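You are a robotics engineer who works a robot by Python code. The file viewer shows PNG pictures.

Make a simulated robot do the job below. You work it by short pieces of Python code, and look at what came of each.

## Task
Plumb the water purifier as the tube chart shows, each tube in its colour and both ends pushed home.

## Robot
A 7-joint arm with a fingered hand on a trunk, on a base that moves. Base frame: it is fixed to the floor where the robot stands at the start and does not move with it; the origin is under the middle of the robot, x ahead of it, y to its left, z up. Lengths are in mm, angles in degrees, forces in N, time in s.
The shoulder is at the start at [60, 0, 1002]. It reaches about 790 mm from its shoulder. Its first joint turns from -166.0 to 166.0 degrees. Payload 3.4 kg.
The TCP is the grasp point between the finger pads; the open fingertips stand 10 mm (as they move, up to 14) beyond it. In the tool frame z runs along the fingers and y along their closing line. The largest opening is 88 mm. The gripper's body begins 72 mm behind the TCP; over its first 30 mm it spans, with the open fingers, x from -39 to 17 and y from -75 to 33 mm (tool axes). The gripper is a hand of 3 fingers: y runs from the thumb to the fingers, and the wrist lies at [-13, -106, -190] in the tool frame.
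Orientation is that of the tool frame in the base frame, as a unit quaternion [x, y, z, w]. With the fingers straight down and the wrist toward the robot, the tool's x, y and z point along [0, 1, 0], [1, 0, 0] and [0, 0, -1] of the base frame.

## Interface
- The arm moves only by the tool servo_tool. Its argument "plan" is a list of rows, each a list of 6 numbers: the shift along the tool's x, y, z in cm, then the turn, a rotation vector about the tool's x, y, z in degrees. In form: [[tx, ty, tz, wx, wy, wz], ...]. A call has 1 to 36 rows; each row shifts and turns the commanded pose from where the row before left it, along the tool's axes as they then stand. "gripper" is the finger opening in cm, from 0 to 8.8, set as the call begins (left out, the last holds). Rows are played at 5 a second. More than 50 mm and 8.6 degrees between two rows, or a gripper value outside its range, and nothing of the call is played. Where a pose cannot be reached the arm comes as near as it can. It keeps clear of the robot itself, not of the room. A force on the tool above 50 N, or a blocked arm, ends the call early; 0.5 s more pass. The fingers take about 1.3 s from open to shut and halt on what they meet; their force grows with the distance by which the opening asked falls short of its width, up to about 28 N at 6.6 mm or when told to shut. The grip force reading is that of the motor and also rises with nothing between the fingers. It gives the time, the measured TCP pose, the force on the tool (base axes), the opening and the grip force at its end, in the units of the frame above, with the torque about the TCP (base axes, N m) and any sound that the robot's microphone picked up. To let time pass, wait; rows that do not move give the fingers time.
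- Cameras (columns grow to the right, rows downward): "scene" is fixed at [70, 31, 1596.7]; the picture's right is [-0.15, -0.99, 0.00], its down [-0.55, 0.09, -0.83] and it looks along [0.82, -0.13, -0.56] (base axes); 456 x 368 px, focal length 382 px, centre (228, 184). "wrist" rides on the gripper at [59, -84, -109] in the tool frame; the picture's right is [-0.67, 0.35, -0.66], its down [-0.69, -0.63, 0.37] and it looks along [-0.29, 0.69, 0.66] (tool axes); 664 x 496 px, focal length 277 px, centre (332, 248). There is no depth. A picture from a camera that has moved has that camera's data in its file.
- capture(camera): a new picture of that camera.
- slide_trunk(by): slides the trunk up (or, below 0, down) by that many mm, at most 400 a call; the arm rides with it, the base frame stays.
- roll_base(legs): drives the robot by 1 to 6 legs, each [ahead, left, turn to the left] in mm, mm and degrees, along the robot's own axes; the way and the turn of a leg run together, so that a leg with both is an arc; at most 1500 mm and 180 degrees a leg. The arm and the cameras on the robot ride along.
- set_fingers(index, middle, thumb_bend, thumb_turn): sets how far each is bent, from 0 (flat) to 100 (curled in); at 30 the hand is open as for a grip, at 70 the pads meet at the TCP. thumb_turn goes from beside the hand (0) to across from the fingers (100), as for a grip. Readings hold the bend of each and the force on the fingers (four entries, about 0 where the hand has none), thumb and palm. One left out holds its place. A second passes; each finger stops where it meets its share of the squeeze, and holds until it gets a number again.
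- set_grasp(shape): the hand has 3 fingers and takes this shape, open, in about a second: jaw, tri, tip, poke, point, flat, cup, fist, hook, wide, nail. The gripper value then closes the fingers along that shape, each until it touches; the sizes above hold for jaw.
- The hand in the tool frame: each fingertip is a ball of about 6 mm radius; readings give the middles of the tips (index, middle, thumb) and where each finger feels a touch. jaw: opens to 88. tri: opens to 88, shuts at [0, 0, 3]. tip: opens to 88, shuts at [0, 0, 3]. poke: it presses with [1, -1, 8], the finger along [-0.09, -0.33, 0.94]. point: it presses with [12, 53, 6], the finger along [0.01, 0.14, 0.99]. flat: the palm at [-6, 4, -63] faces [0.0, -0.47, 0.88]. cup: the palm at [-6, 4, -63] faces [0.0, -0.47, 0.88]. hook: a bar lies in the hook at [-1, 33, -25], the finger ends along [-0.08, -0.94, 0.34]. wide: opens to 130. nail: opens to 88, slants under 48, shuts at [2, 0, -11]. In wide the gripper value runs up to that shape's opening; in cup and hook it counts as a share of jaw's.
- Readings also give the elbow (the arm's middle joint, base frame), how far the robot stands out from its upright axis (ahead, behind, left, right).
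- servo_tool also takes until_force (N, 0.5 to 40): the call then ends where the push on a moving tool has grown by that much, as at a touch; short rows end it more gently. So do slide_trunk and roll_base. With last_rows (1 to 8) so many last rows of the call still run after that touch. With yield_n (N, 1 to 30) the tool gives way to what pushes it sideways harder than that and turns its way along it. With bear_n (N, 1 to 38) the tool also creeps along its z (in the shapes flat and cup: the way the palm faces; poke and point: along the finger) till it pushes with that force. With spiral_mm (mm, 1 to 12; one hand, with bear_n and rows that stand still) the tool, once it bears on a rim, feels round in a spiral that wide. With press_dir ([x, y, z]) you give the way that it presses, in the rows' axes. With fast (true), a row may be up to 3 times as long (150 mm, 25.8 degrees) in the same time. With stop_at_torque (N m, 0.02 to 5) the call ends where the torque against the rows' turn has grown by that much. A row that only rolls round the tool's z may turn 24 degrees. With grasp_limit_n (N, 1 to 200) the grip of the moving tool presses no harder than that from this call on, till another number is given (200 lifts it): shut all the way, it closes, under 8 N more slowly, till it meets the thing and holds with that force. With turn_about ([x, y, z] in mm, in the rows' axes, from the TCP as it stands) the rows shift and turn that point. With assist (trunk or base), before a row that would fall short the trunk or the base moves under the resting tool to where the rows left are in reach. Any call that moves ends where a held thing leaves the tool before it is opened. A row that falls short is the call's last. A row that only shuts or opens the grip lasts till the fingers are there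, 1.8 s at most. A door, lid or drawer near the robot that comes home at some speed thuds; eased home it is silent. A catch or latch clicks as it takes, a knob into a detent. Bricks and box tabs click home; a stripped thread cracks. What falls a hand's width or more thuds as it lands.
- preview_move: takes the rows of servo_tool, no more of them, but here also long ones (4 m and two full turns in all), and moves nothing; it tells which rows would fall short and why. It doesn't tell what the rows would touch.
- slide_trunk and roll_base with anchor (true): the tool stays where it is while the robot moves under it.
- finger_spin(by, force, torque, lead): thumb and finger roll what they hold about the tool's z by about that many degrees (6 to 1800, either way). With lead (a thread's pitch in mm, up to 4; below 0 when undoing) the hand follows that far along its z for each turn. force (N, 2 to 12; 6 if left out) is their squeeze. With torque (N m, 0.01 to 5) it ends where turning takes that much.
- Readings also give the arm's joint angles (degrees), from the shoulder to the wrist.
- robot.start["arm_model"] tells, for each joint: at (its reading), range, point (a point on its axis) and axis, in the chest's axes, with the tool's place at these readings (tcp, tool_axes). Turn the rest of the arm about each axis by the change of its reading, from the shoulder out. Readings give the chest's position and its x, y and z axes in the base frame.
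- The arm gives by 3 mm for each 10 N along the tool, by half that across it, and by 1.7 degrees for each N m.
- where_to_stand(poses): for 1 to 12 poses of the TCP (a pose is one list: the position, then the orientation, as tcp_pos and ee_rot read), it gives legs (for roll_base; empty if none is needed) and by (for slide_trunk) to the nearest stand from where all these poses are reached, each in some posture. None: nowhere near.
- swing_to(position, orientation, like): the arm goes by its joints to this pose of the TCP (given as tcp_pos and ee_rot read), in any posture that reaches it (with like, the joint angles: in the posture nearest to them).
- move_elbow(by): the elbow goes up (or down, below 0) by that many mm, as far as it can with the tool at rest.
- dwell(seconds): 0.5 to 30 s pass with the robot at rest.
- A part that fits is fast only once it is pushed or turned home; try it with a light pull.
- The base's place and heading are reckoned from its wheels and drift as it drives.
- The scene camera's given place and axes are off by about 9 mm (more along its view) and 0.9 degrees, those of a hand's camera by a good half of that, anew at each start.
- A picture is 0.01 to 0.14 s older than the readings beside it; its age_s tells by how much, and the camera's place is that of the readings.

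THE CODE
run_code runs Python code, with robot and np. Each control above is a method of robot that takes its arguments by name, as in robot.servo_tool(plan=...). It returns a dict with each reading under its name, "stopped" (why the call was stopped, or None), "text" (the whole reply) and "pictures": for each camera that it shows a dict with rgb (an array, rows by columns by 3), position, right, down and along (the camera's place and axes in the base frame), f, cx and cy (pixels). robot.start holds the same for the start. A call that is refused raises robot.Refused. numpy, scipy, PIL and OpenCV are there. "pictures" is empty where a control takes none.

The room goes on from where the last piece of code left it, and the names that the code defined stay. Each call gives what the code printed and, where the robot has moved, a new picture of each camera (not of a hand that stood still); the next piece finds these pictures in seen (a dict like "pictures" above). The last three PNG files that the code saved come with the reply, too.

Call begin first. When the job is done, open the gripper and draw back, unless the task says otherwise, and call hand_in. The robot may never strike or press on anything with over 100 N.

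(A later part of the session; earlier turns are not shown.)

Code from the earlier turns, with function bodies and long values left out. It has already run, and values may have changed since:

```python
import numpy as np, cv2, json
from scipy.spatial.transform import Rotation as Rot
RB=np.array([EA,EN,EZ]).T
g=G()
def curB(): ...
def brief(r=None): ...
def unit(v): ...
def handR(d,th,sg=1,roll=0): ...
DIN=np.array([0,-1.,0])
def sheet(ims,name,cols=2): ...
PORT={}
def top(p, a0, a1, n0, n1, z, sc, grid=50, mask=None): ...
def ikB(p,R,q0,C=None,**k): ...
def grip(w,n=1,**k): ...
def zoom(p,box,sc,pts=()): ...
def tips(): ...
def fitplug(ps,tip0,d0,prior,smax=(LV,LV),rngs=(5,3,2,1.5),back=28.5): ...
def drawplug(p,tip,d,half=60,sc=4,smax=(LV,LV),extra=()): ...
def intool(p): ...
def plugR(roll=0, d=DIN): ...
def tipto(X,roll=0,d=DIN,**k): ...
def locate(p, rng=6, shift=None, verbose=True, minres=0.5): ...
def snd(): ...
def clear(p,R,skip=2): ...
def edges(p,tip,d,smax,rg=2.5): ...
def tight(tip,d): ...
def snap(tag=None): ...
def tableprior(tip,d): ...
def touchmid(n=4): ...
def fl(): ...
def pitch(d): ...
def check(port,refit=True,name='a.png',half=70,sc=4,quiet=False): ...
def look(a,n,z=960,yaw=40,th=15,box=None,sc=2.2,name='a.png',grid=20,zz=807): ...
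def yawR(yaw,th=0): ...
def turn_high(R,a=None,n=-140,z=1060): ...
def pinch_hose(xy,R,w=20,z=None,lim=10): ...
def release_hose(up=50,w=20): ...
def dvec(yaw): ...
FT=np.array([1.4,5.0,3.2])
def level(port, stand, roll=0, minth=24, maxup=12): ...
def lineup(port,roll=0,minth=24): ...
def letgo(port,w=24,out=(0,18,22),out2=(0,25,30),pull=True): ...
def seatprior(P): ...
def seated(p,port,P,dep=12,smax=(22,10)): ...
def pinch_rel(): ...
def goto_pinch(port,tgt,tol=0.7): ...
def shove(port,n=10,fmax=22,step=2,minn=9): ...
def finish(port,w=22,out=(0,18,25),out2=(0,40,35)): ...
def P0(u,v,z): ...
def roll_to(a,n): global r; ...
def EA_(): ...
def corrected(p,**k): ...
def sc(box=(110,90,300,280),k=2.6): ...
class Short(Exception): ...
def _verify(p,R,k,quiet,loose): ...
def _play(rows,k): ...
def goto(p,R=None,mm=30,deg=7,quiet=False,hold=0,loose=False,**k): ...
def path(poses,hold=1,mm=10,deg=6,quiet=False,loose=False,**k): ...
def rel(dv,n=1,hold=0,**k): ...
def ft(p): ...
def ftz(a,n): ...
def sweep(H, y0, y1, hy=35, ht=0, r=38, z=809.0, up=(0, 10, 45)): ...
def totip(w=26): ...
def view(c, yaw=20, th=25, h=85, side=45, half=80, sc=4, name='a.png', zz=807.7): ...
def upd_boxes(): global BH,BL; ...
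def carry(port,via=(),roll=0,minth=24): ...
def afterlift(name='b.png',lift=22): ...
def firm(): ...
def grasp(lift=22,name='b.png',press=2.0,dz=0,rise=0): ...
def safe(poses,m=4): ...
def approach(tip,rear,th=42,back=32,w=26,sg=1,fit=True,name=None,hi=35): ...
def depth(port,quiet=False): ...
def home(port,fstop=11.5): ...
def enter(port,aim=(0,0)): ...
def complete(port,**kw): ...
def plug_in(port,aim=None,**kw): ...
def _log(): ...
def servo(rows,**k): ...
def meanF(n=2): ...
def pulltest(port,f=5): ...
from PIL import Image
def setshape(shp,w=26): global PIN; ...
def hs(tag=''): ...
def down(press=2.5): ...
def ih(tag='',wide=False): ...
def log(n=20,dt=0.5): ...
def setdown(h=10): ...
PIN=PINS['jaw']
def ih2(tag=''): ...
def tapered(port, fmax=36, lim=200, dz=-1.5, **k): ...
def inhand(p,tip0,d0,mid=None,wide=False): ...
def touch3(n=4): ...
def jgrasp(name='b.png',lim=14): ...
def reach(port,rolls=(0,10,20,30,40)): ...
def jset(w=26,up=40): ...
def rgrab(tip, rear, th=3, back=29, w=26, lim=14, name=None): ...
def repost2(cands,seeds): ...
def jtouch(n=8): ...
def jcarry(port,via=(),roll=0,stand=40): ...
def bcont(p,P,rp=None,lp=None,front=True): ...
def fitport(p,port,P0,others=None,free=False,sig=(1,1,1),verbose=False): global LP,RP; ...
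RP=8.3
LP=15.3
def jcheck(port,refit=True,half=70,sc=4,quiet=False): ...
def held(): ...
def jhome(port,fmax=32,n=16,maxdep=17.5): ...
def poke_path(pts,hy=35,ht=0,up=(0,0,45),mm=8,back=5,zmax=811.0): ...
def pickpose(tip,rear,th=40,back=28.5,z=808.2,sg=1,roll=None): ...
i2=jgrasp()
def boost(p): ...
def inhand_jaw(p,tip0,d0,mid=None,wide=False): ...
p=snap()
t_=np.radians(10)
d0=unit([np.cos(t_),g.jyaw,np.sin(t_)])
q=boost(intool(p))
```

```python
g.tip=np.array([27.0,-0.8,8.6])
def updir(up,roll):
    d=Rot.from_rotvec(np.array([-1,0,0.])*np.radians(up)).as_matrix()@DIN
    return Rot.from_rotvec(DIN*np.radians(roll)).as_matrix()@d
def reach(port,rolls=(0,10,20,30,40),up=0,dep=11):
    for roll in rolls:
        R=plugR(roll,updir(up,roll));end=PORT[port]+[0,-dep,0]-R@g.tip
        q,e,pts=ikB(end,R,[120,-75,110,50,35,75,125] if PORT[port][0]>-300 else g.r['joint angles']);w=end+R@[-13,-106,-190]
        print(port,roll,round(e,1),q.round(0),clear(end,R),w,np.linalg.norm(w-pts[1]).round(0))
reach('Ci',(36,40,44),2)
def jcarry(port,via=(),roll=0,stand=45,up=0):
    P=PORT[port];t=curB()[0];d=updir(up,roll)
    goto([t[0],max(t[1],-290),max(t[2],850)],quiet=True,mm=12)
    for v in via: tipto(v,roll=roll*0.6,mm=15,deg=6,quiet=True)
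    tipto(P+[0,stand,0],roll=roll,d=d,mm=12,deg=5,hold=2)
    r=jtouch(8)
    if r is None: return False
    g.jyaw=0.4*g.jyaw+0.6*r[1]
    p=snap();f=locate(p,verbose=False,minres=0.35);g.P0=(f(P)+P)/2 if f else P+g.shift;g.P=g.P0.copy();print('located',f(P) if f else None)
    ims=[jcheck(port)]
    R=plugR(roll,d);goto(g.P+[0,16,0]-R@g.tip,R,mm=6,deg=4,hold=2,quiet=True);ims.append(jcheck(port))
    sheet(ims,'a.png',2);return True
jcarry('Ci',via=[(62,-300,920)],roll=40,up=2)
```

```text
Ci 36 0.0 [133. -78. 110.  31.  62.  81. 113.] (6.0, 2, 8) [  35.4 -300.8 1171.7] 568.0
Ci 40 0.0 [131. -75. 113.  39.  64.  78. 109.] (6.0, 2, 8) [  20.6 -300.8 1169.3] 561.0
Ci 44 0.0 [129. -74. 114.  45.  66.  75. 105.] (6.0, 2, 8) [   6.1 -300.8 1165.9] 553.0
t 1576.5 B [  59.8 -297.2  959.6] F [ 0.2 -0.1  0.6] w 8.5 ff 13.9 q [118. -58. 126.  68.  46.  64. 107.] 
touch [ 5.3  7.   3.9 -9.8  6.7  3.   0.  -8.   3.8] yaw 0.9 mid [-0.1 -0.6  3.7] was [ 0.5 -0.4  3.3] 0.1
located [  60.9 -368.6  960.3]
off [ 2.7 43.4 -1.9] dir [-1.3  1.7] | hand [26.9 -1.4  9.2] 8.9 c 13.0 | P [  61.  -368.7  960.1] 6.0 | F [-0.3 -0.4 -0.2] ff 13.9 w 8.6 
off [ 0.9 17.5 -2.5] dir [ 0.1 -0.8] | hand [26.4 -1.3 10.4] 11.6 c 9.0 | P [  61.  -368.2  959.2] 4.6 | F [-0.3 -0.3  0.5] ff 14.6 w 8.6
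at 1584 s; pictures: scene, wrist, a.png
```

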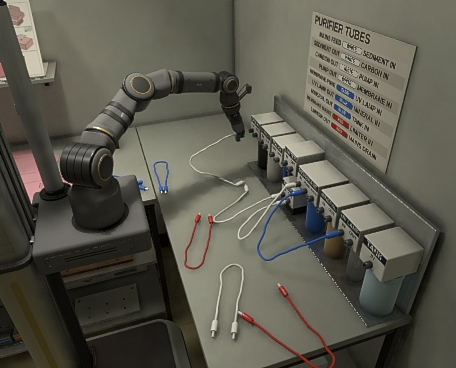

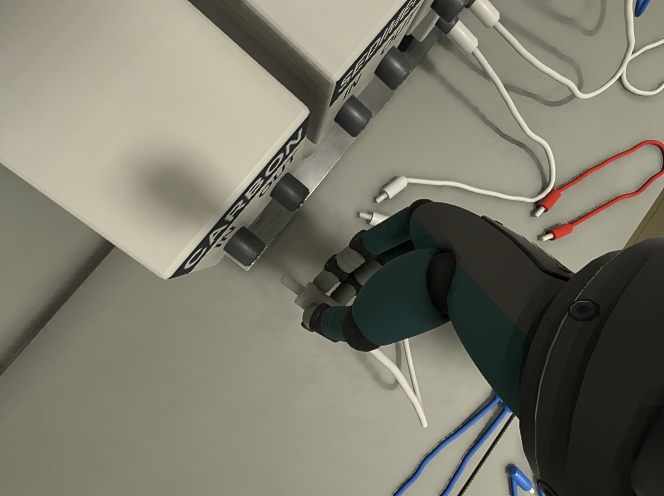

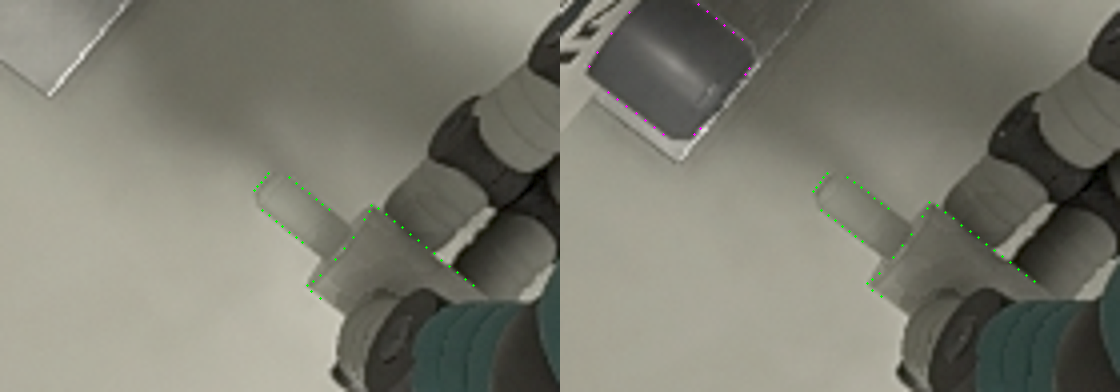

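```python
def jenter(port,aim=(0,0.4),fmax=8.5,dmax=9.5):
    ims=[];A=np.array([aim[0],0,aim[1]]);T=[];Ps=[]
    rel(A+[0,7,0]-g.off,3,1);ims.append(jcheck(port));T.append(g.tip);Ps.append(g.P)
    for i in range(3):
        if not held(): print('lost');return False
        rel((A+[0,3.5,0]-g.off)*[0.8,1,0.8],1,1);ims.append(jcheck(port));T.append(g.tip);Ps.append(g.P)
        if i and np.linalg.norm((g.off-A)[[0,2]])<0.9: break
    if np.linalg.norm((g.off-A)[[0,2]])>1.6: print('not aligned');sheet(ims[-6:],'a.png',3);return False
    g.tip=np.median(T,0)
    rel((A+[0,0.3,0]-g.off)*[0.7,1,0.7],1,2);ims.append(jcheck(port,refit=False))
    ok=jpush(port,fmax,dmax,ims);return ok
def jpush(port,fmax=8.5,dmax=9.5,ims=None):
    ims=[] if ims is None else ims;ok=False
    for i in range(12):
        dep=-g.off[1]
        if not held(): print('lost');break
        if dep<2.2 and g.F[1]>3.6 or dep<3.5 and g.F[1]>6: print('on the rim?');break
        if g.F[1]>fmax or dep>dmax: ok=dep>5.5;break
        corr=np.clip(g.F*[0.25,0,0.25],-0.5,0.5)*(np.abs(g.F)>1.2)
        rel(corr+[0,-1.4,0],1,2);ims.append(jcheck(port,refit=False))
    g.dep=-g.off[1];sheet(ims[-6:],'a.png',3);return ok
print(jenter('Ci'))
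```

```text
off [-0.3  6.7  0.8] dir [-0.5  0.4] | hand [26.4 -1.4  9.7] 10.2 c 7.5 | P [  61.2 -367.4  960.7] 6.9 | F [-0.3  0.1 -0.1] ff 13.9 w 8.6 
off [0.1 3.4 0.4] dir [-0.5  1.2] | hand [26.4 -1.6  9.4] 9.6 c 8.6 | P [  60.8 -367.6  960.8] 5.8 | F [ 0.9  0.4 -0.4] ff 13.8 w 8.6 
off [0.  3.3 0.8] dir [-0.6  1.5] | hand [25.9 -1.7  9.2] 9.3 c 8.1 | P [  62.3 -367.8  959.4] 5.8 | F [ 0.  -0.3 -0.4] ff 13.6 w 8.6 
off [0.3 3.3 0.6] dir [-0.7  1.5] | hand [26.4 -1.6  9.4] 9.3 c 0 | P [  60.7 -370.4  961. ] 4.0 | F [-0.   0.2 -0.5] ff 13.9 w 8.6 
off [-0.   2.8  0.8] dir [-0.6  1.3] | hand [26.4 -1.6  9.4] 9.3 c 0 | P [  60.7 -370.1  961.1] 3.9 | F [ 0.   3.2 -0.3] ff 14.0 w 8.6 
off [ 0.1 -0.6  0.9] dir [-0.5  1.3] | hand [26.4 -1.6  9.4] 9.3 c 0 | P [  60.8 -366.9  961.1] 3.1 | F [-0.6  4.3 -0.4] ff 13.9 w 8.6 
on the rim?
False
at 1594 s; pictures: scene, wrist, a.png
```

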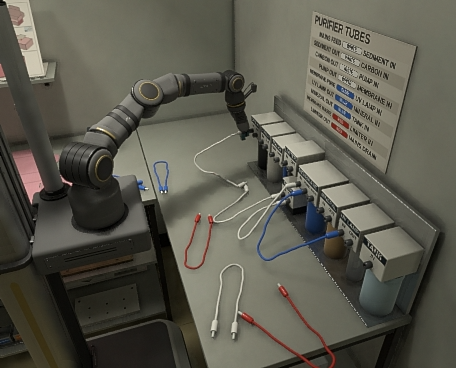

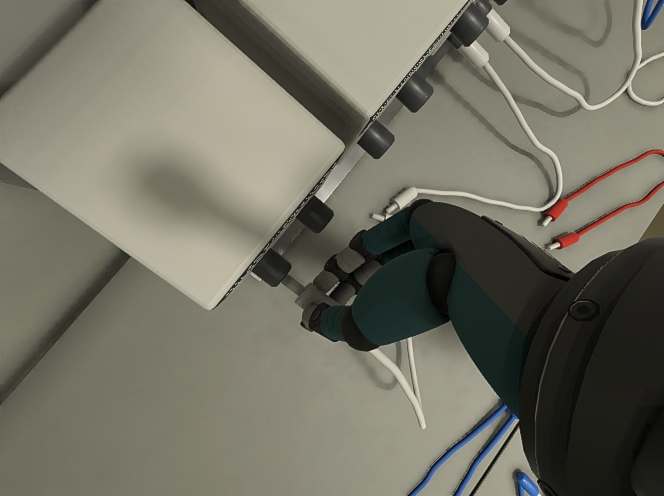

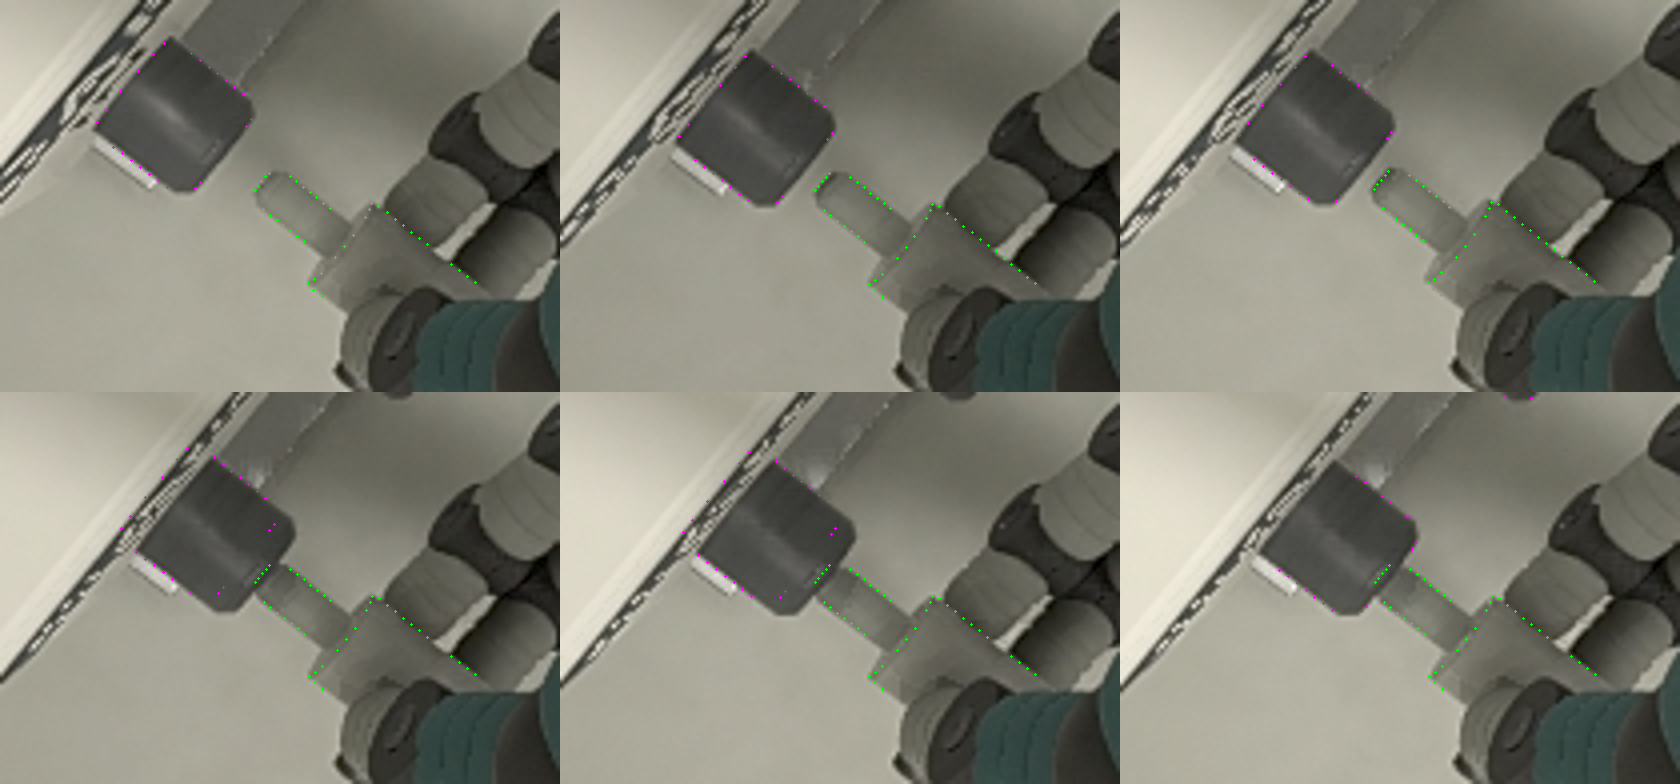

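```python
def bcont(p,P,rp=None,lp=None,front=True):
    rp=RP if rp is None else rp;lp=LP if lp is None else lp
    d=np.array(DIN,float);v=unit(P+d*7-p['position']);u=unit(np.cross(d,v));w=np.cross(u,d);X=[];N=[];cn=(p['position']-P)[1]
    for sg in (1,-1):
        for t in np.arange(3,13.5 if cn>-lp else 10,1.5): X.append(P+d*t+sg*rp*u);N.append(sg*u)
    if cn>-lp+16:
        for ph in np.radians([-55,-35,-12,12,35,55]):
            e=np.sin(ph)*u-np.cos(ph)*w;X.append(P+d*lp+e*rp);N.append(d)
    if front:
        for ph in np.radians([-75,-60,-45,45,60,75]):
            e=np.sin(ph)*u+np.cos(ph)*w*(1 if cn>0 else -1);X.append(P+e*(rp-1.6));N.append(-d)
    return np.array(X),np.array(N)
def tipnow():
    t,R=curB();return t+R@g.tip
def probe(port,offs,deep=2.3):
    # from a stand on the rim: try these (a,z) offsets from the present tip
    T0=tipnow();n0=T0[1];rel([0,2.2+g.F[1]*0.2,0],2,1)
    for da,dz in offs:
        t=tipnow();rel([T0[0]+da-t[0],0,T0[2]+dz-t[2]],1,1)
        F0=np.array(g.r['force'])@RB
        for i in range(6):
            rel([0,-1.1,0],1,2);F=np.array(g.r['mean force'])@RB;t=tipnow()
            if F[1]>2.6 or n0-t[1]>deep: break
        print('probe',(da,dz),'tip',t,'in by',round(n0-t[1],1),'F',F,'w',g.r['gripper_width'],g.r['finger_force'])
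        if not held(): return None
        if n0-t[1]>1.1: g.F=F;return (da,dz)
        rel([0,2.5,0],2,1)
    return None
print(tipnow());r_=probe('Ci',[(0,-1.6),(0,1.6),(0,-3.2)]);print(r_)
Image.fromarray(jcheck('Ci',refit=False)).save('a.png')
```

```text
[  60.9 -367.6  962. ]
probe (0, -1.6) tip [  62.  -367.7  961.3] in by 0.1 F [-0.1  3.7 -0.6] w 8.5 14.0
probe (0, 1.6) tip [  60.  -370.6  963.7] in by 3.0 F [0.4 0.5 0.1] w 9.1 14.4
(0, 1.6)
off [-1.6 -3.   4.1] dir [-0.5  1.4] | hand [26.4 -1.6  9.4] 9.3 c 0 | P [  61.5 -367.6  959.6] 2.2 | F [0.4 0.5 0.1] ff 14.4 w 9.1
at 1602 s; pictures: scene, wrist, a.png
```

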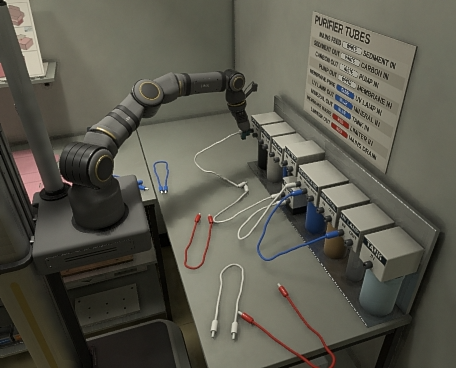

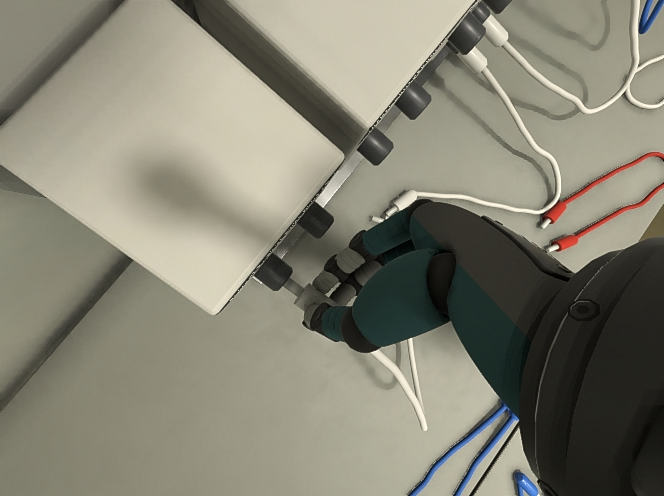

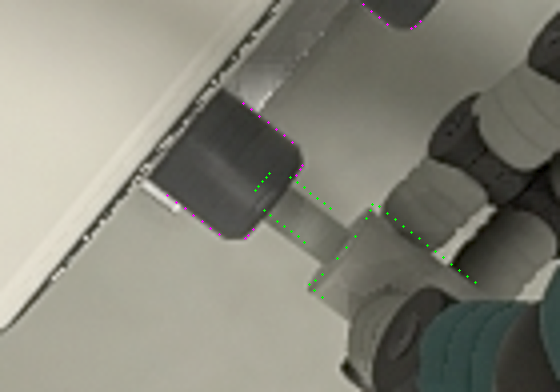

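```python
print(jpush('Ci'))
```

```text
off [-1.9 -4.   4.4] dir [-0.5  1.4] | hand [26.4 -1.6  9.4] 9.3 c 0 | P [  61.4 -367.9  959.8] 2.0 | F [-0.4  1.7 -0.3] ff 13.6 w 9.1 
off [-1.8 -5.   4. ] dir [-0.7  1.5] | hand [26.4 -1.6  9.4] 9.3 c 0 | P [  61.  -367.6  959.4] 2.8 | F [-0.4  3.5 -0. ] ff 14.1 w 8.5 
off [-1.2 -5.9  4.1] dir [-0.7  1.5] | hand [26.4 -1.6  9.4] 9.3 c 0 | P [  61.6 -367.3  960.5] 2.7 | F [-0.3  4.4  0.8] ff 13.5 w 8.2 
off [-1.1 -7.8  3.9] dir [-0.6  1.5] | hand [26.4 -1.6  9.4] 9.3 c 0 | P [  61.6 -365.9  959.1] 3.9 | F [-0.4  4.2 -0.1] ff 14.1 w 8.3 
off [-0.7 -8.4  3.8] dir [-0.6  1.5] | hand [26.4 -1.6  9.4] 9.3 c 0 | P [  61.5 -365.8  959.1] 2.9 | F [-0.4  4.   0.3] ff 13.8 w 8.3 
off [-1.  -9.5  3.8] dir [-0.6  1.5] | hand [26.4 -1.6  9.4] 9.3 c 0 | P [  61.2 -367.6  959.1] 1.7 | F [-0.7  5.8  0.7] ff 13.8 w 8.3 
True
at 1606 s; pictures: scene, wrist, a.png
```

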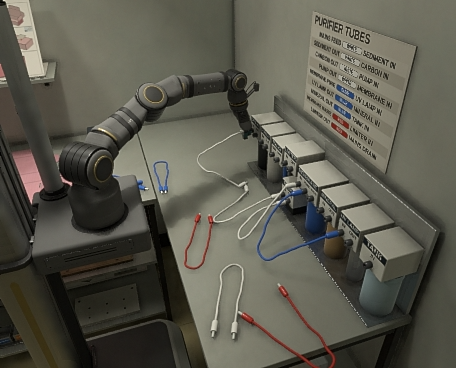

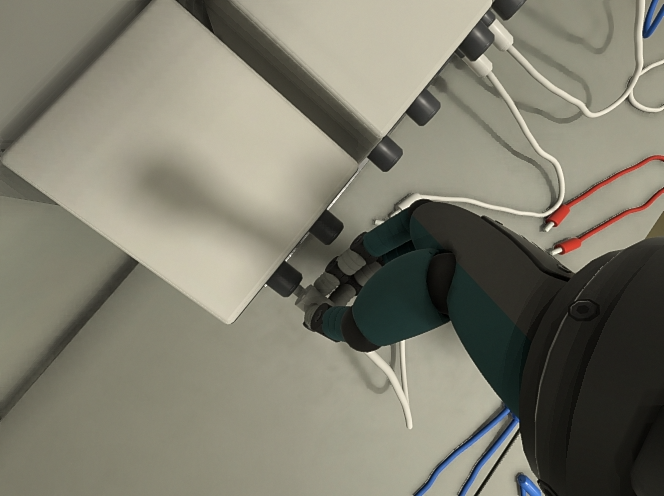

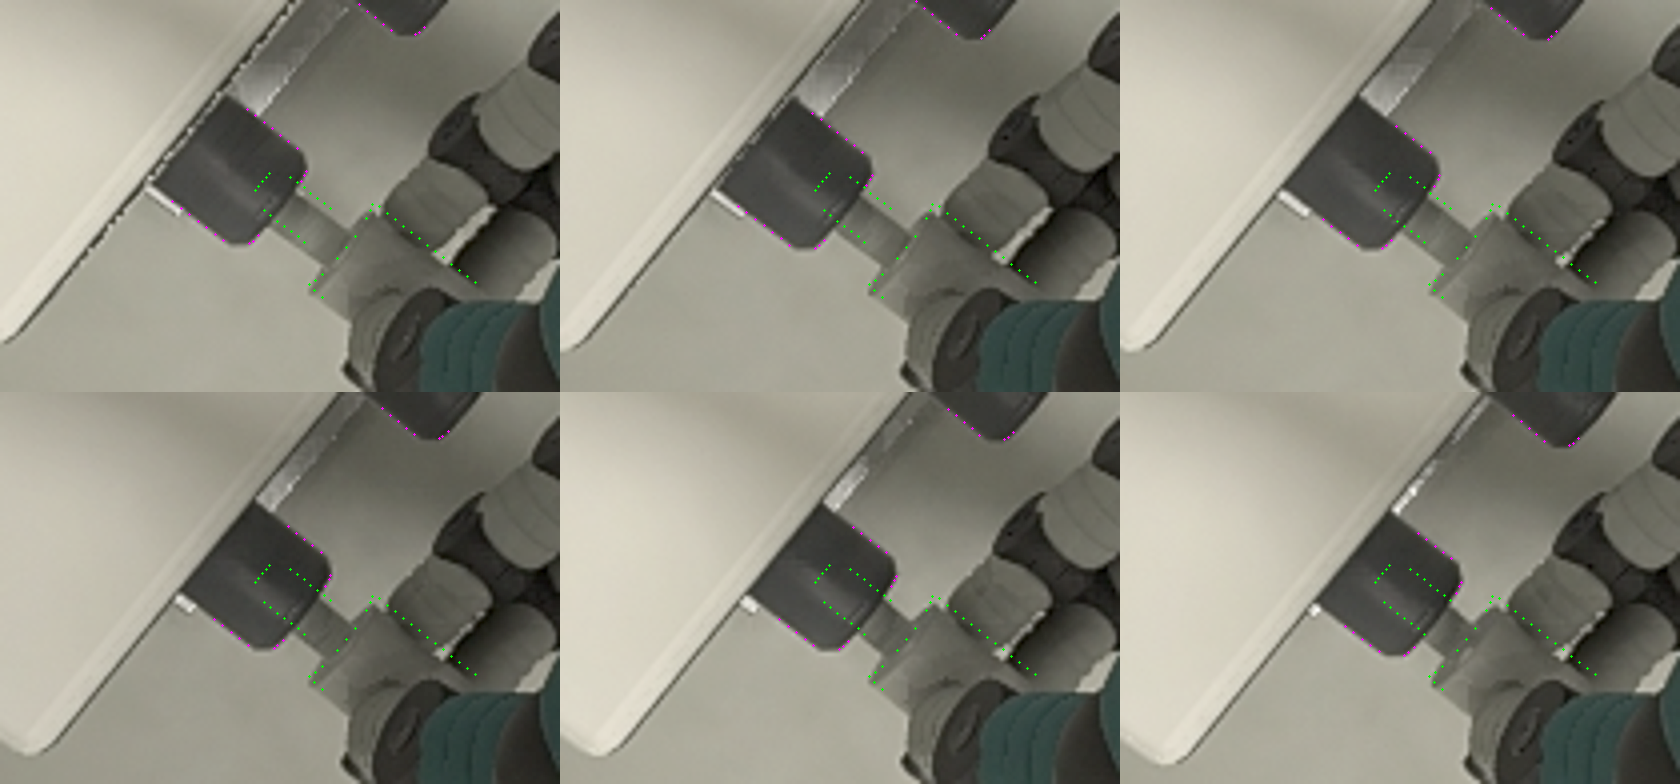

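```python
print(jpush('Ci',fmax=8.5,dmax=12.5))
def swap(port,roll=0,th=32):
    rel([0,max(0,g.F[1]*0.4),0],2,1);grip(22,2,grasp_limit_n=200)
    p0,R0=curB();rel(-R0[:,2]*22+[0,4,0],3,0);P=PORT[port]
    R=handR(DIN,th,1,roll);goto(P+[0,75,50],R,quiet=True,mm=20)
    setshape('tip',21)
    goto(P+[0,31,0]-R@PIN-R[:,2]*24,R,quiet=True,hold=2,mm=15)
    p=snap();f=locate(p,minres=0.35,verbose=False);g.P=f(P) if f else g.P
    tp,d=seated(p,port,g.P,7.5);Image.fromarray(drawplug(p,tp,d,half=70,sc=4,smax=(22,10))).save('b.png')
    if not -13.5<(tp-g.P)[1]<-4: raise Short('plug not where expected')
    e=g.P+[0,31,-0.5]-R@PIN;print('clear',clear(e,R),clear(e+[0,-5,0],R))
    goto(e,R,quiet=True,hold=1,mm=8)
swap('Ci',roll=18)
ok=tapered('Ci');print(ok)
```

```text
off [ -0.8 -10.1   4.5] dir [-0.6  1.5] | hand [26.4 -1.6  9.4] 9.3 c 0 | P [  60.7 -367.4  959.4] 1.5 | F [-0.8  7.2  0.1] ff 13.9 w 8.9 
off [ -1.  -11.1   4.7] dir [-0.7  1.4] | hand [26.4 -1.6  9.4] 9.3 c 0 | P [  61.5 -368.1  959.3] 0.9 | F [-0.9  9.1 -0.1] ff 13.7 w 9.0 
True
seat [ 0.1 -7.9 -0.1] [ -2.7 -57.2   2. ] 7.7
clear (31.4, 2, 8) (26.4, 2, 8)
pinch at [ 1.  43.5 -0.3]
seat [ 0.3 -8.  -0.1] [ -2.  -57.2   2.5] 7.7
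[-0.4  2.5  0.6] [[1.8, 5.0, 5.9], None, [0.7, -6.4, 5.2]]
[-0.7  4.1  0.6] 4.5 4.9 [[2.2, 3.4, 5.6], None, [1.3, -5.0, 4.8]]
  pinch [-0.3 36.9  1.1] F [-1.2  7.8  0.5] w 4.5 5.0 
  pinch [-0.5 35.9  1.2] F [-1.4 11.2  0.6] w 4.5 4.8 
  pinch [-0.2 35.2  1.2] F [-1.4 14.3  0.9] w 4.6 5.1 
  pinch [-0.4 34.1  2.1] F [-2.2 16.1  0.2] w 4.6 5.3 
  pinch [-0.9 31.   3. ] F [-2.8 16.3  2.4] w 4.7 4.7 
  pinch [-0.5 29.3  3.1] F [-2.6 15.5  4. ] w 5.0 5.1 
  pinch [-0.3 27.8  3.4] F [-3.2 16.3  4.3] w 5.0 4.6 
  pinch [ 0.  25.9  4. ] F [-2.8 17.8  4.2] w 5.0 4.6 
  pinch [-0.2 23.5  4.7] F [-2.7 18.1  4.9] w 5.0 5.2 
False
at 1638 s; pictures: scene, wrist, b.png, a.png
```

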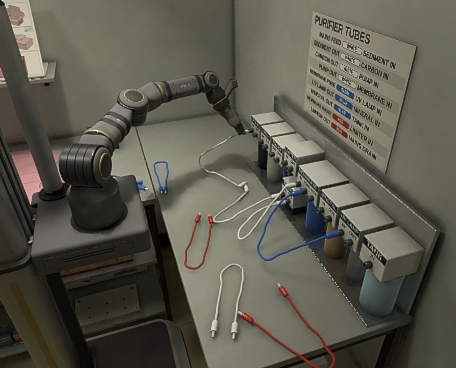

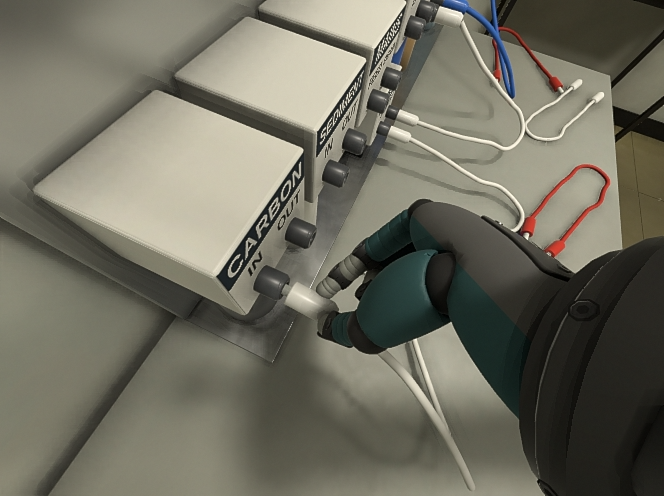

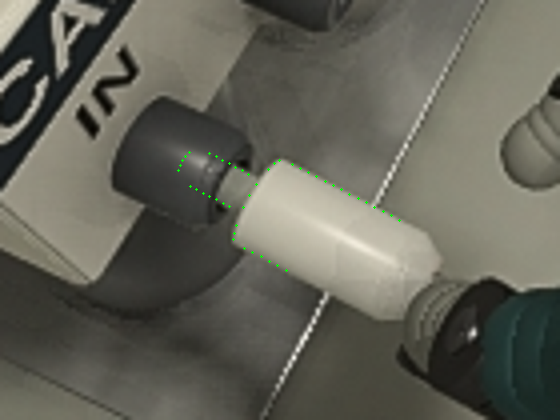

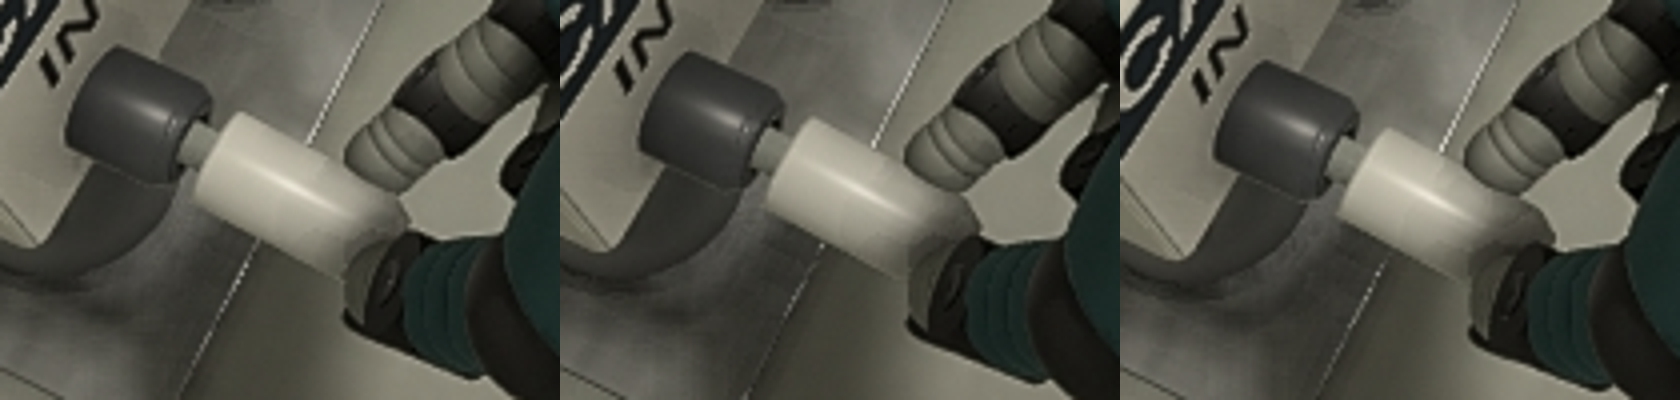

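```python
def shove(port,n=10,fmax=22,step=2,minn=9,zt=-2.0):
    snapped=False;ims=[]
    for i in range(n):
        pr=pinch_rel();dz=float(np.clip((zt-pr[2])*0.5,-0.7,0.4)) if i else 0
        if g.F[2]<-3: dz=max(dz,0.3)
        rel([float(np.clip(g.F[0]*0.15,-0.4,0.4)) if i else 0,-step,dz],2,2);hs_=snd();g.F=np.array(g.r.get('mean force',g.r['force']))@RB
        p=snap();f=locate(p,minres=0.35,verbose=False)
        if f: g.P=f(PORT[port])
        print('  pinch',pinch_rel(),'F',g.F,'w',g.r['gripper_width'],g.r['finger_force'],hs_ or '')
        ims.append(zoom(p,(230,250,370,350),4))
        if g.r['stopped'] or np.linalg.norm(g.F)>fmax or pinch_rel()[1]<minn or np.linalg.norm(g.F[[0,2]])>7: break
        if snapped and g.F[1]>13.5: break
        snapped|=any('snap' in x for x in hs_)
    snapped|=any('snap' in x for x in hs_)
    sheet(ims[-3:],'a.png',3);return snapped
rel([0,8,-2],3,1);grip(20,2,grasp_limit_n=200)
ok=tapered('Ci',dz=-3.8);print(ok)
```

```text
pinch at [-0.3 42.3 -4.1]
seat [ 0.3 -8.8 -0.1] [ -1.1 -57.2   2.4] 9.8
[-0.5  2.4  0.3] [[3.0, 4.6, 4.8], None, [1.5, -5.8, 4.2]]
[-1.1  7.6  0.2] 2.1 28.5 [[1.6, 3.8, 3.9], None, [2.0, -6.1, 4.5]]
  pinch [ 0.5 36.6 -2.9] F [-0.9 12.1 -0. ] w 2.1 28.1 
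   ** 1655.4 heard: snap
  pinch [-0.  34.  -3.2] F [-0.8 12.5  0.4] w 2.1 27.7 ['heard: snap']
  pinch [ 0.7 32.7 -2.1] F [-1.4 11.3 -0. ] w 2.1 28.0 
  pinch [ 0.4 32.3 -1.8] F [-1.1 16.3  0.1] w 2.1 28.0 
True
at 1658 s; pictures: scene, wrist, a.png
```

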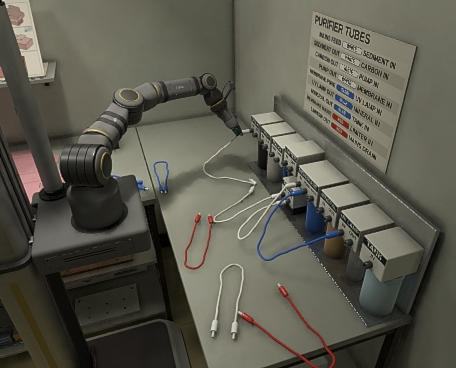

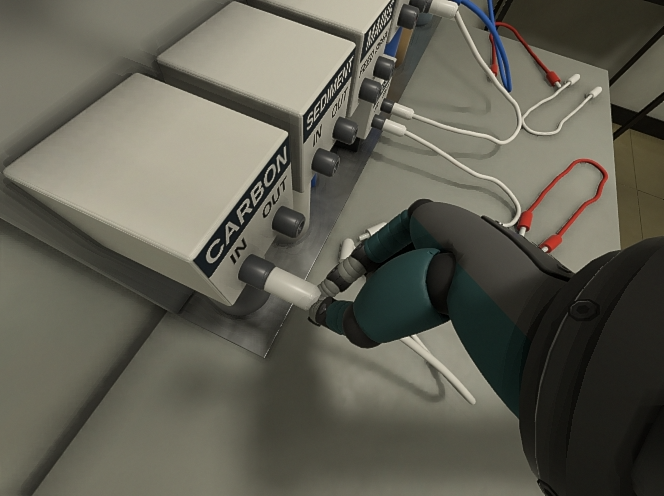

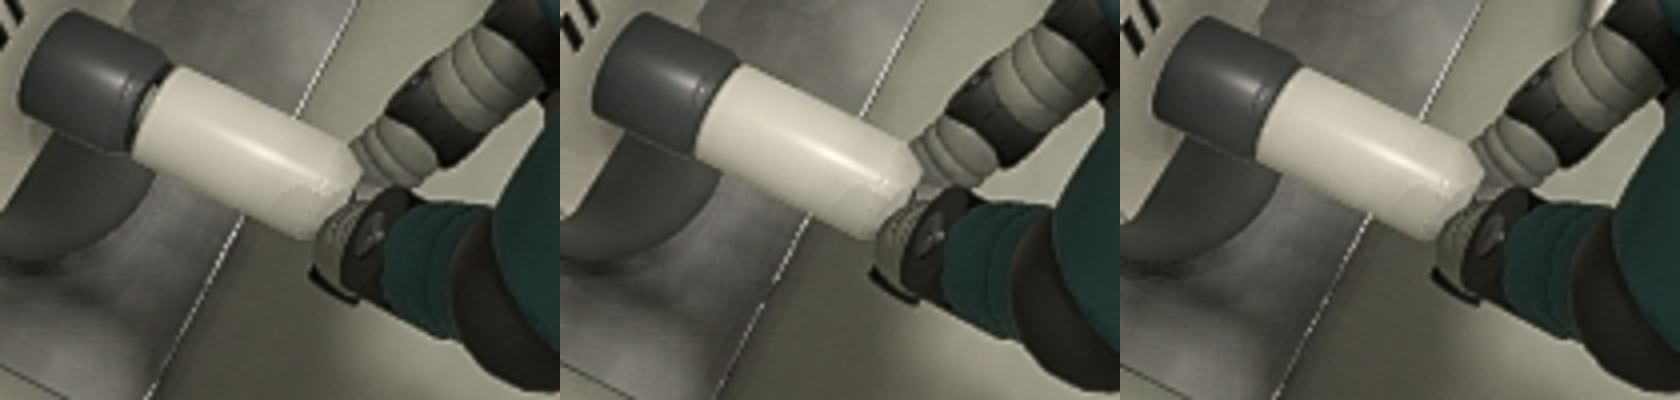

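```python
tapered.__defaults__=(36,200,-3.6)
finish('Ci',w=20);upd_boxes()
goto([20,-250,1040],yawR(20,25),quiet=True)
goto([-90,-230,980],yawR(40,20),quiet=True)
setshape('jaw',26)
view((-70,-280),yaw=50,th=15,h=110,side=40,half=110,sc=3.5);brief()
```

```text
seat [  0.5 -12.9  -0.2] [  0.5 -57.3   1.1] 10.3
DONE ['Mp', 'Ui', 'Po', 'Mi', 'Pi', 'Ci']
t 1675.4 B [-107.  -301.4  916.2] F [ 0.3 -0.1 -0.6] w 26.2 ff 0.0 q [111. -49. 126. 105.  20.  16.  62.]
at 1675 s; pictures: scene, wrist, b.png, a.png
```

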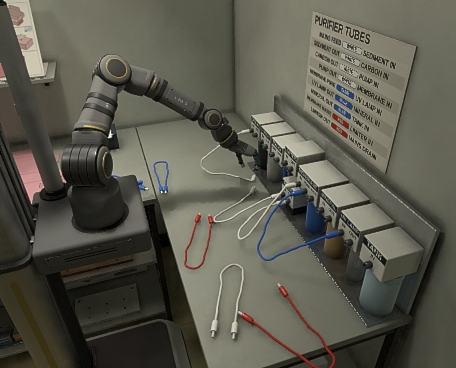

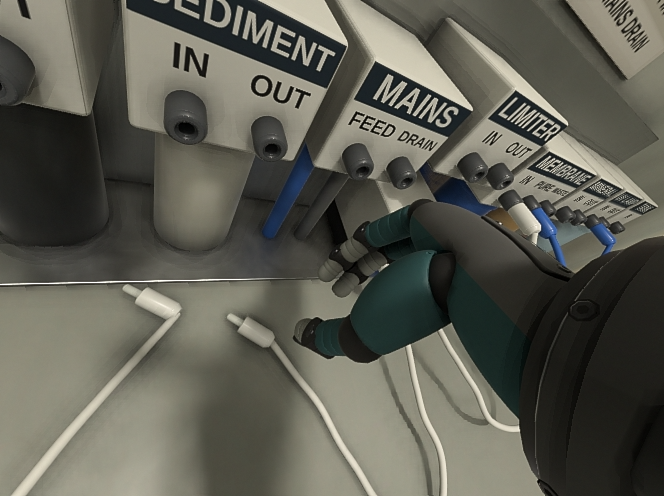

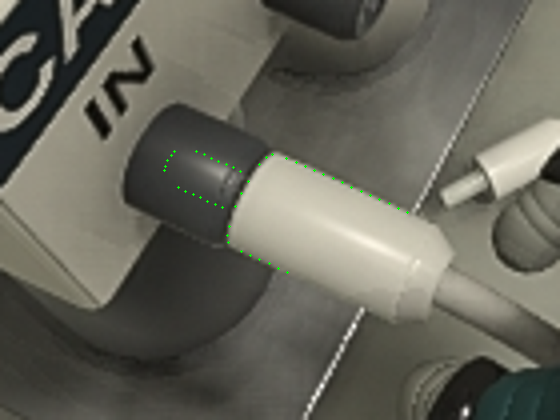

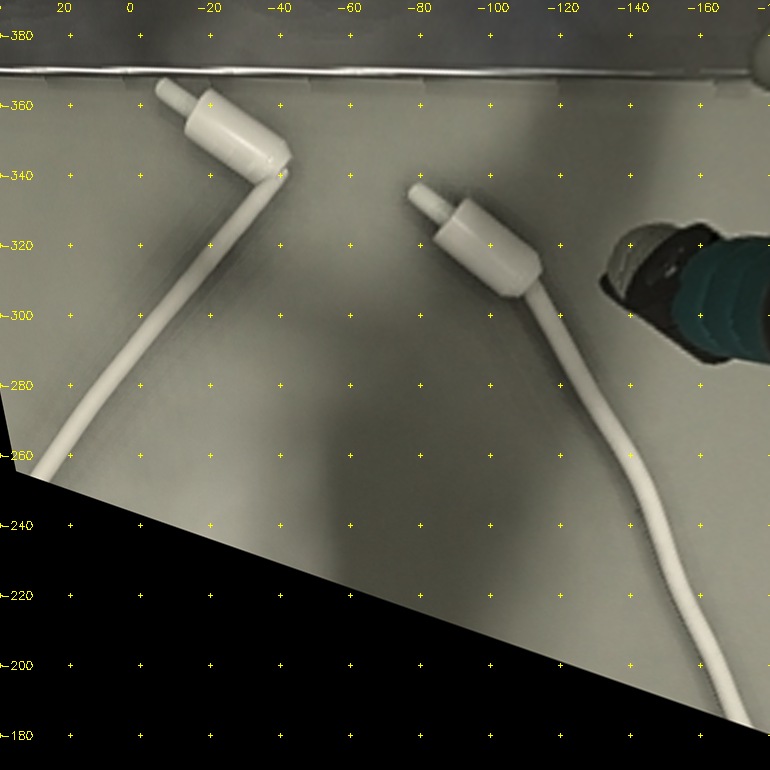

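```python
def jgrasp(name='b.png',lim=14):
    z=down(2.0)
    if z>2.2: print('stopped high');return None
    tp,d,th,back,sg=g.pl
    grip(0,4,grasp_limit_n=lim);hs('shut');t=g.r.get('touch')
    if not(t and t[0] and t[1] and t[2]) or g.r['gripper_width']<7:
        print('bad grasp');Image.fromarray(zoom(snap(),(240,220,400,360),4)).save(name);return None
    p=snap();tp2,d2,c=fitplug([boost(p)],tp,d,tableprior,smax=(20,4),rngs=(3,2,1.5));t,R=p['tool']
    tip=R.T@(tp2-t);dr=R.T@d2;print('on table: tip',tip,'pitch',pitch(dr),'yaw',round(dr[1]*57.3,1),'c',round(c,1));im0=drawplug(p,tp2,d2,half=60,smax=(20,4))
    rel([0,0,10],1,2);T=touch3(5)
    if T is None: print('no hold');return None
    ty=(T[0,1]-T[1,1])/(T[0,0]-T[1,0]);tm=((T[0]*0.64+T[1]*0.36)+T[2])/2
    axm=tip+dr*((tm-tip)@dr)
    print('touch',T.ravel(),'yaw',round(ty*57.3,1),'mid',tm,'axis there',axm)
    g.jmid=axm;g.jyaw=dr[1];g.mid=axm;g.touch=T;g.jt=(tm,ty)
    p=snap();g.tip,g.dir,c=inhand(p,tip,dr)
    print('inhand',g.tip,pitch(g.dir),'c',round(c,1),'w',g.r['gripper_width'],'ff',g.r['finger_force'])
    sheet([im0,drawplug(intool(p),g.tip,g.dir,half=60,smax=(20,4))],name,2)
    return True if c<17 else None
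im=approach((-77.5,-336.5),(-112,-309),th=11,back=27,name='c.png')
i2=jgrasp()
if i2: reach('Co',(20,25,30),2)
```

```text
clear (34.1, 5, 'table') (34.1, 7, 11)
t 1677.5 B [ -98.4 -321.4  822.2] F [-0.3 -0.7 -1.2] w 26.2 ff 0.0 q [115. -68. 130.  94.  24.  13.  66.] 
fit [ -75.8 -336.8  807.7] [ 44.6 -36.    0. ] 2.5
[-1.4  1.2 -0.3] [810.8 808.3 806.7]
down t 1680.1 w 26.3 ff 0.1 [0.0, 0.1, 0.0, 0.1, 1.5] touch [None, None, [-5.5, -22.3, 10.8]] tips [5.5, 19.1, 2.9] [0.6, -20.5, 3.0] stopped in row 6: the force on the tool changed by as much as was asked; the commanded pose now lies on the row's line, as far along as the tool got
shut t 1682.0 w 9.3 ff 13.5 [8.0, 5.5, 0.0, 0.0, 13.2] touch [[4.6, 8.8, 3.9], [-8.8, 6.5, 3.5], [0.2, -5.5, 3.5]] tips [4.7, 11.7, 2.2] [0.7, -9.9, 1.9] 
on table: tip [25.8  1.   8.3] pitch 11.6 yaw 5.1 c 6.0
touch [ 4.8  7.8  4.3 -9.3  7.6  2.9 -0.1 -5.9  3.1] yaw 0.8 mid [-0.2  0.9  3.5] axis there [ 0.1 -1.4  3.1]
inhand [25.3  0.7  9.1] 13.3 c 5.4 w 9.2 ff 14.0
Co 20 0.0 [127. -76. 111.  37.  44.  80. 114.] (10.3, 2, 9) [  55.7 -282.1 1163.9] 563.0
Co 25 0.0 [125. -73. 113.  45.  47.  75. 110.] (9.6, 2, 9) [  37.7 -282.1 1165.9] 553.0
Co 30 0.0 [123. -71. 113.  52.  51.  71. 107.] (9.3, 2, 9) [  19.7 -282.1 1166.3] 544.0
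at 1685 s; pictures: scene, wrist, c.png, b.png
```

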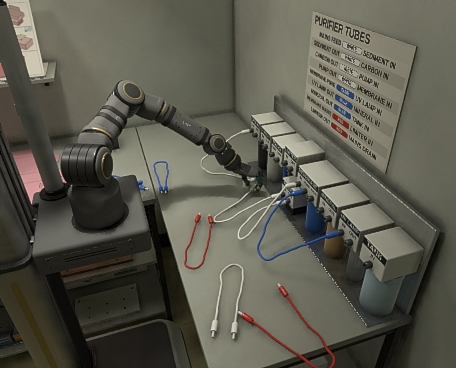

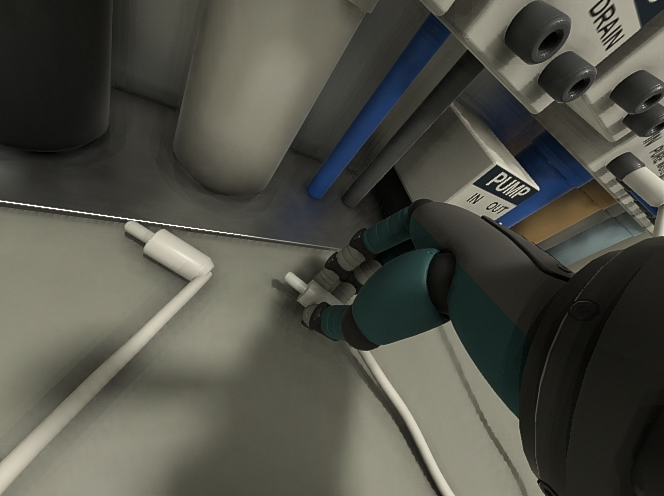

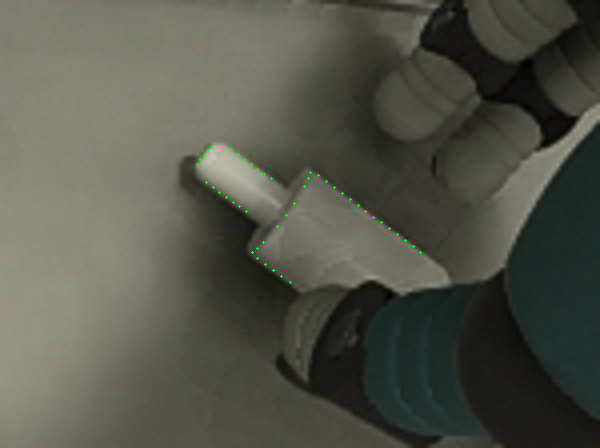

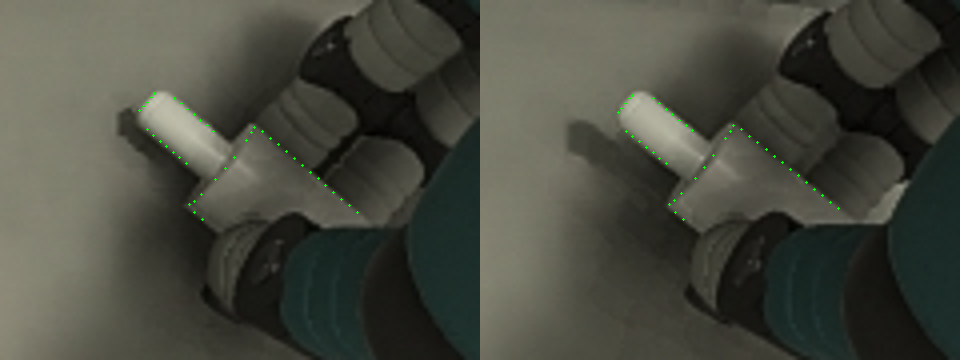

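```python
TOFF=np.array([0,-1.45,1.04])
def jcarry(port,via=(),roll=0,stand=45,up=0):
    P=PORT[port];t=curB()[0];d=updir(up,roll)
    goto([t[0],max(t[1],-290),max(t[2],850)],quiet=True,mm=12)
    for v in via: tipto(v,roll=roll*0.6,mm=15,deg=6,quiet=True)
    tipto(P+[0,stand,0],roll=roll,d=d,mm=12,deg=5,hold=2)
    r=jtouch(8)
    if r is None: return False
    g.jyaw=0.4*g.jyaw+0.6*r[1];g.jmid=r[0]+TOFF
    p=snap();f=locate(p,verbose=False,minres=0.35);g.P0=(f(P)*2+P)/3 if f else P+g.shift;g.P=g.P0.copy();print('located',f(P) if f else None)
    ims=[jcheck(port)]
    R=plugR(roll,d);goto(g.P+[0,16,0]-R@g.tip,R,mm=6,deg=4,hold=2,quiet=True);ims.append(jcheck(port))
    sheet(ims,'b.png',2);return held() and g.c<18
def jin(port,los=0.8):
    v=g.last['position']-g.P;v=unit([v[0],0,v[2]]);ok=jenter(port,aim=(v[0]*los,v[2]*los))
    if not ok and held() and -1.5<g.dep<3 and g.F[1]>2.5:
        r_=probe(port,[(v[0]*k,v[2]*k) for k in (1.7,-1.7,3.4,-3.4)]);print('probe',r_)
        if r_ is not None: jcheck(port,refit=False);ok=jpush(port)
    return ok
jpush.__defaults__=(8.5,11.5,None);jenter.__defaults__=((0,0.4),8.5,11.5)
if jcarry('Co',via=[(-40,-280,900),(10,-290,945)],roll=24,up=1):
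    ok=jin('Co');print(ok)
```

```text
t 1691.4 B [  23.1 -298.3  961.9] F [-1.3  0.7 -0.7] w 9.2 ff 13.8 q [111. -64. 116.  68.  39.  67. 108.] 
touch [ 5.   7.3  4.  -8.3  7.1  3.  -0.  -7.   3. ] yaw 0.8 mid [0.1 0.1 3.3] was [-0.2  0.9  3.5] 0.8
located [  23.5 -367.7  960.1]
off [ 2.4 42.8  0.4] dir [0.6 1.8] | hand [25.4  0.5 10.3] 13.0 c 9.2 | P [  23.6 -368.1  958.9] 9.1 | F [-0.1  0.2  0.3] ff 13.8 w 9.0 
off [ 0.4 15.7 -0.2] dir [0.1 0.3] | hand [25.9  0.4 10.6] 13.8 c 9.1 | P [  22.5 -367.4  958.9] 7.6 | F [-0.1  0.1 -0.2] ff 13.9 w 9.4 
off [0.7 6.4 0. ] dir [0.2 0.1] | hand [25.7  0.4 10.6] 13.8 c 7.9 | P [  22.8 -367.9  959.3] 10.0 | F [ 0.4 -0.5 -0.4] ff 14.1 w 9.4 
off [0.1 3.9 1.2] dir [ 0.9 -0.3] | hand [25.6  0.1 10.8] 14.5 c 6.3 | P [  23.8 -368.7  959.3] 12.0 | F [0.6 0.2 0. ] ff 14.0 w 10.1 
off [0.2 3.8 1.4] dir [ 1.1 -0.1] | hand [25.6  0.  10.8] 14.5 c 5.0 | P [  23.8 -368.7  959.3] 11.1 | F [-1.7  0.3  0.2] ff 13.9 w 10.2 
off [-0.2 -0.6  0.7] dir [ 1.1 -0. ] | hand [25.6  0.1 10.8] 14.5 c 0 | P [  23.5 -367.9  958.3] 7.6 | F [-0.2  0.  -0.2] ff 14.2 w 10.2 
off [ 0.2 -2.4  1.3] dir [ 1.1 -0.1] | hand [25.6  0.1 10.8] 14.5 c 0 | P [  23.1 -367.7  957.9] 6.8 | F [-0.1  0.1  0.1] ff 14.2 w 10.3 
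off [ 0. -4.  1.] dir [ 1.1 -0.1] | hand [25.6  0.1 10.8] 14.5 c 0 | P [  24.  -367.1  957.6] 6.2 | F [-0.5  1.6  0.5] ff 14.1 w 10.0 
off [-0.4 -4.6  0.8] dir [ 1.1 -0.3] | hand [25.6  0.1 10.8] 14.5 c 0 | P [  22.8 -368.5  959.1] 6.4 | F [-1.2  3.1 -0. ] ff 14.3 w 10.1 
off [-0.8 -5.9  1. ] dir [ 1.  -0.3] | hand [25.6  0.1 10.8] 14.5 c 0 | P [  21.7 -367.   958.1] 7.5 | F [-1.1  4.1  0.2] ff 14.5 w 10.1 
off [-0.  -7.7  1.7] dir [ 1.1 -0.3] | hand [25.6  0.1 10.8] 14.5 c 0 | P [  23.3 -367.9  958. ] 6.1 | F [-0.4  4.   0.4] ff 14.3 w 10.1 
off [-0.3 -8.7  1.5] dir [ 1.2 -0.3] | hand [25.6  0.1 10.8] 14.5 c 0 | P [  22.4 -367.5  958.5] 5.4 | F [-0.1  3.7  0.7] ff 14.0 w 10.1 
off [-0.1 -9.5  1.4] dir [ 1.2 -0.3] | hand [25.6  0.1 10.8] 14.5 c 0 | P [  22.6 -366.8  959.3] 6.0 | F [-0.2  6.4  0.4] ff 14.0 w 10.1 
off [ -0.2 -10.3   1.4] dir [ 1.2 -0.3] | hand [25.6  0.1 10.8] 14.5 c 0 | P [  23.9 -368.5  957.6] 6.2 | F [-0.8  8.4  0.7] ff 14.2 w 10.0 
off [  0.2 -11.    1.7] dir [ 1.2 -0.3] | hand [25.6  0.1 10.8] 14.5 c 0 | P [  24.1 -366.9  958.5] 5.7 | F [-0.6  9.2  0.7] ff 14.5 w 9.7 
True
at 1706 s; pictures: scene, wrist, b.png, a.png
```

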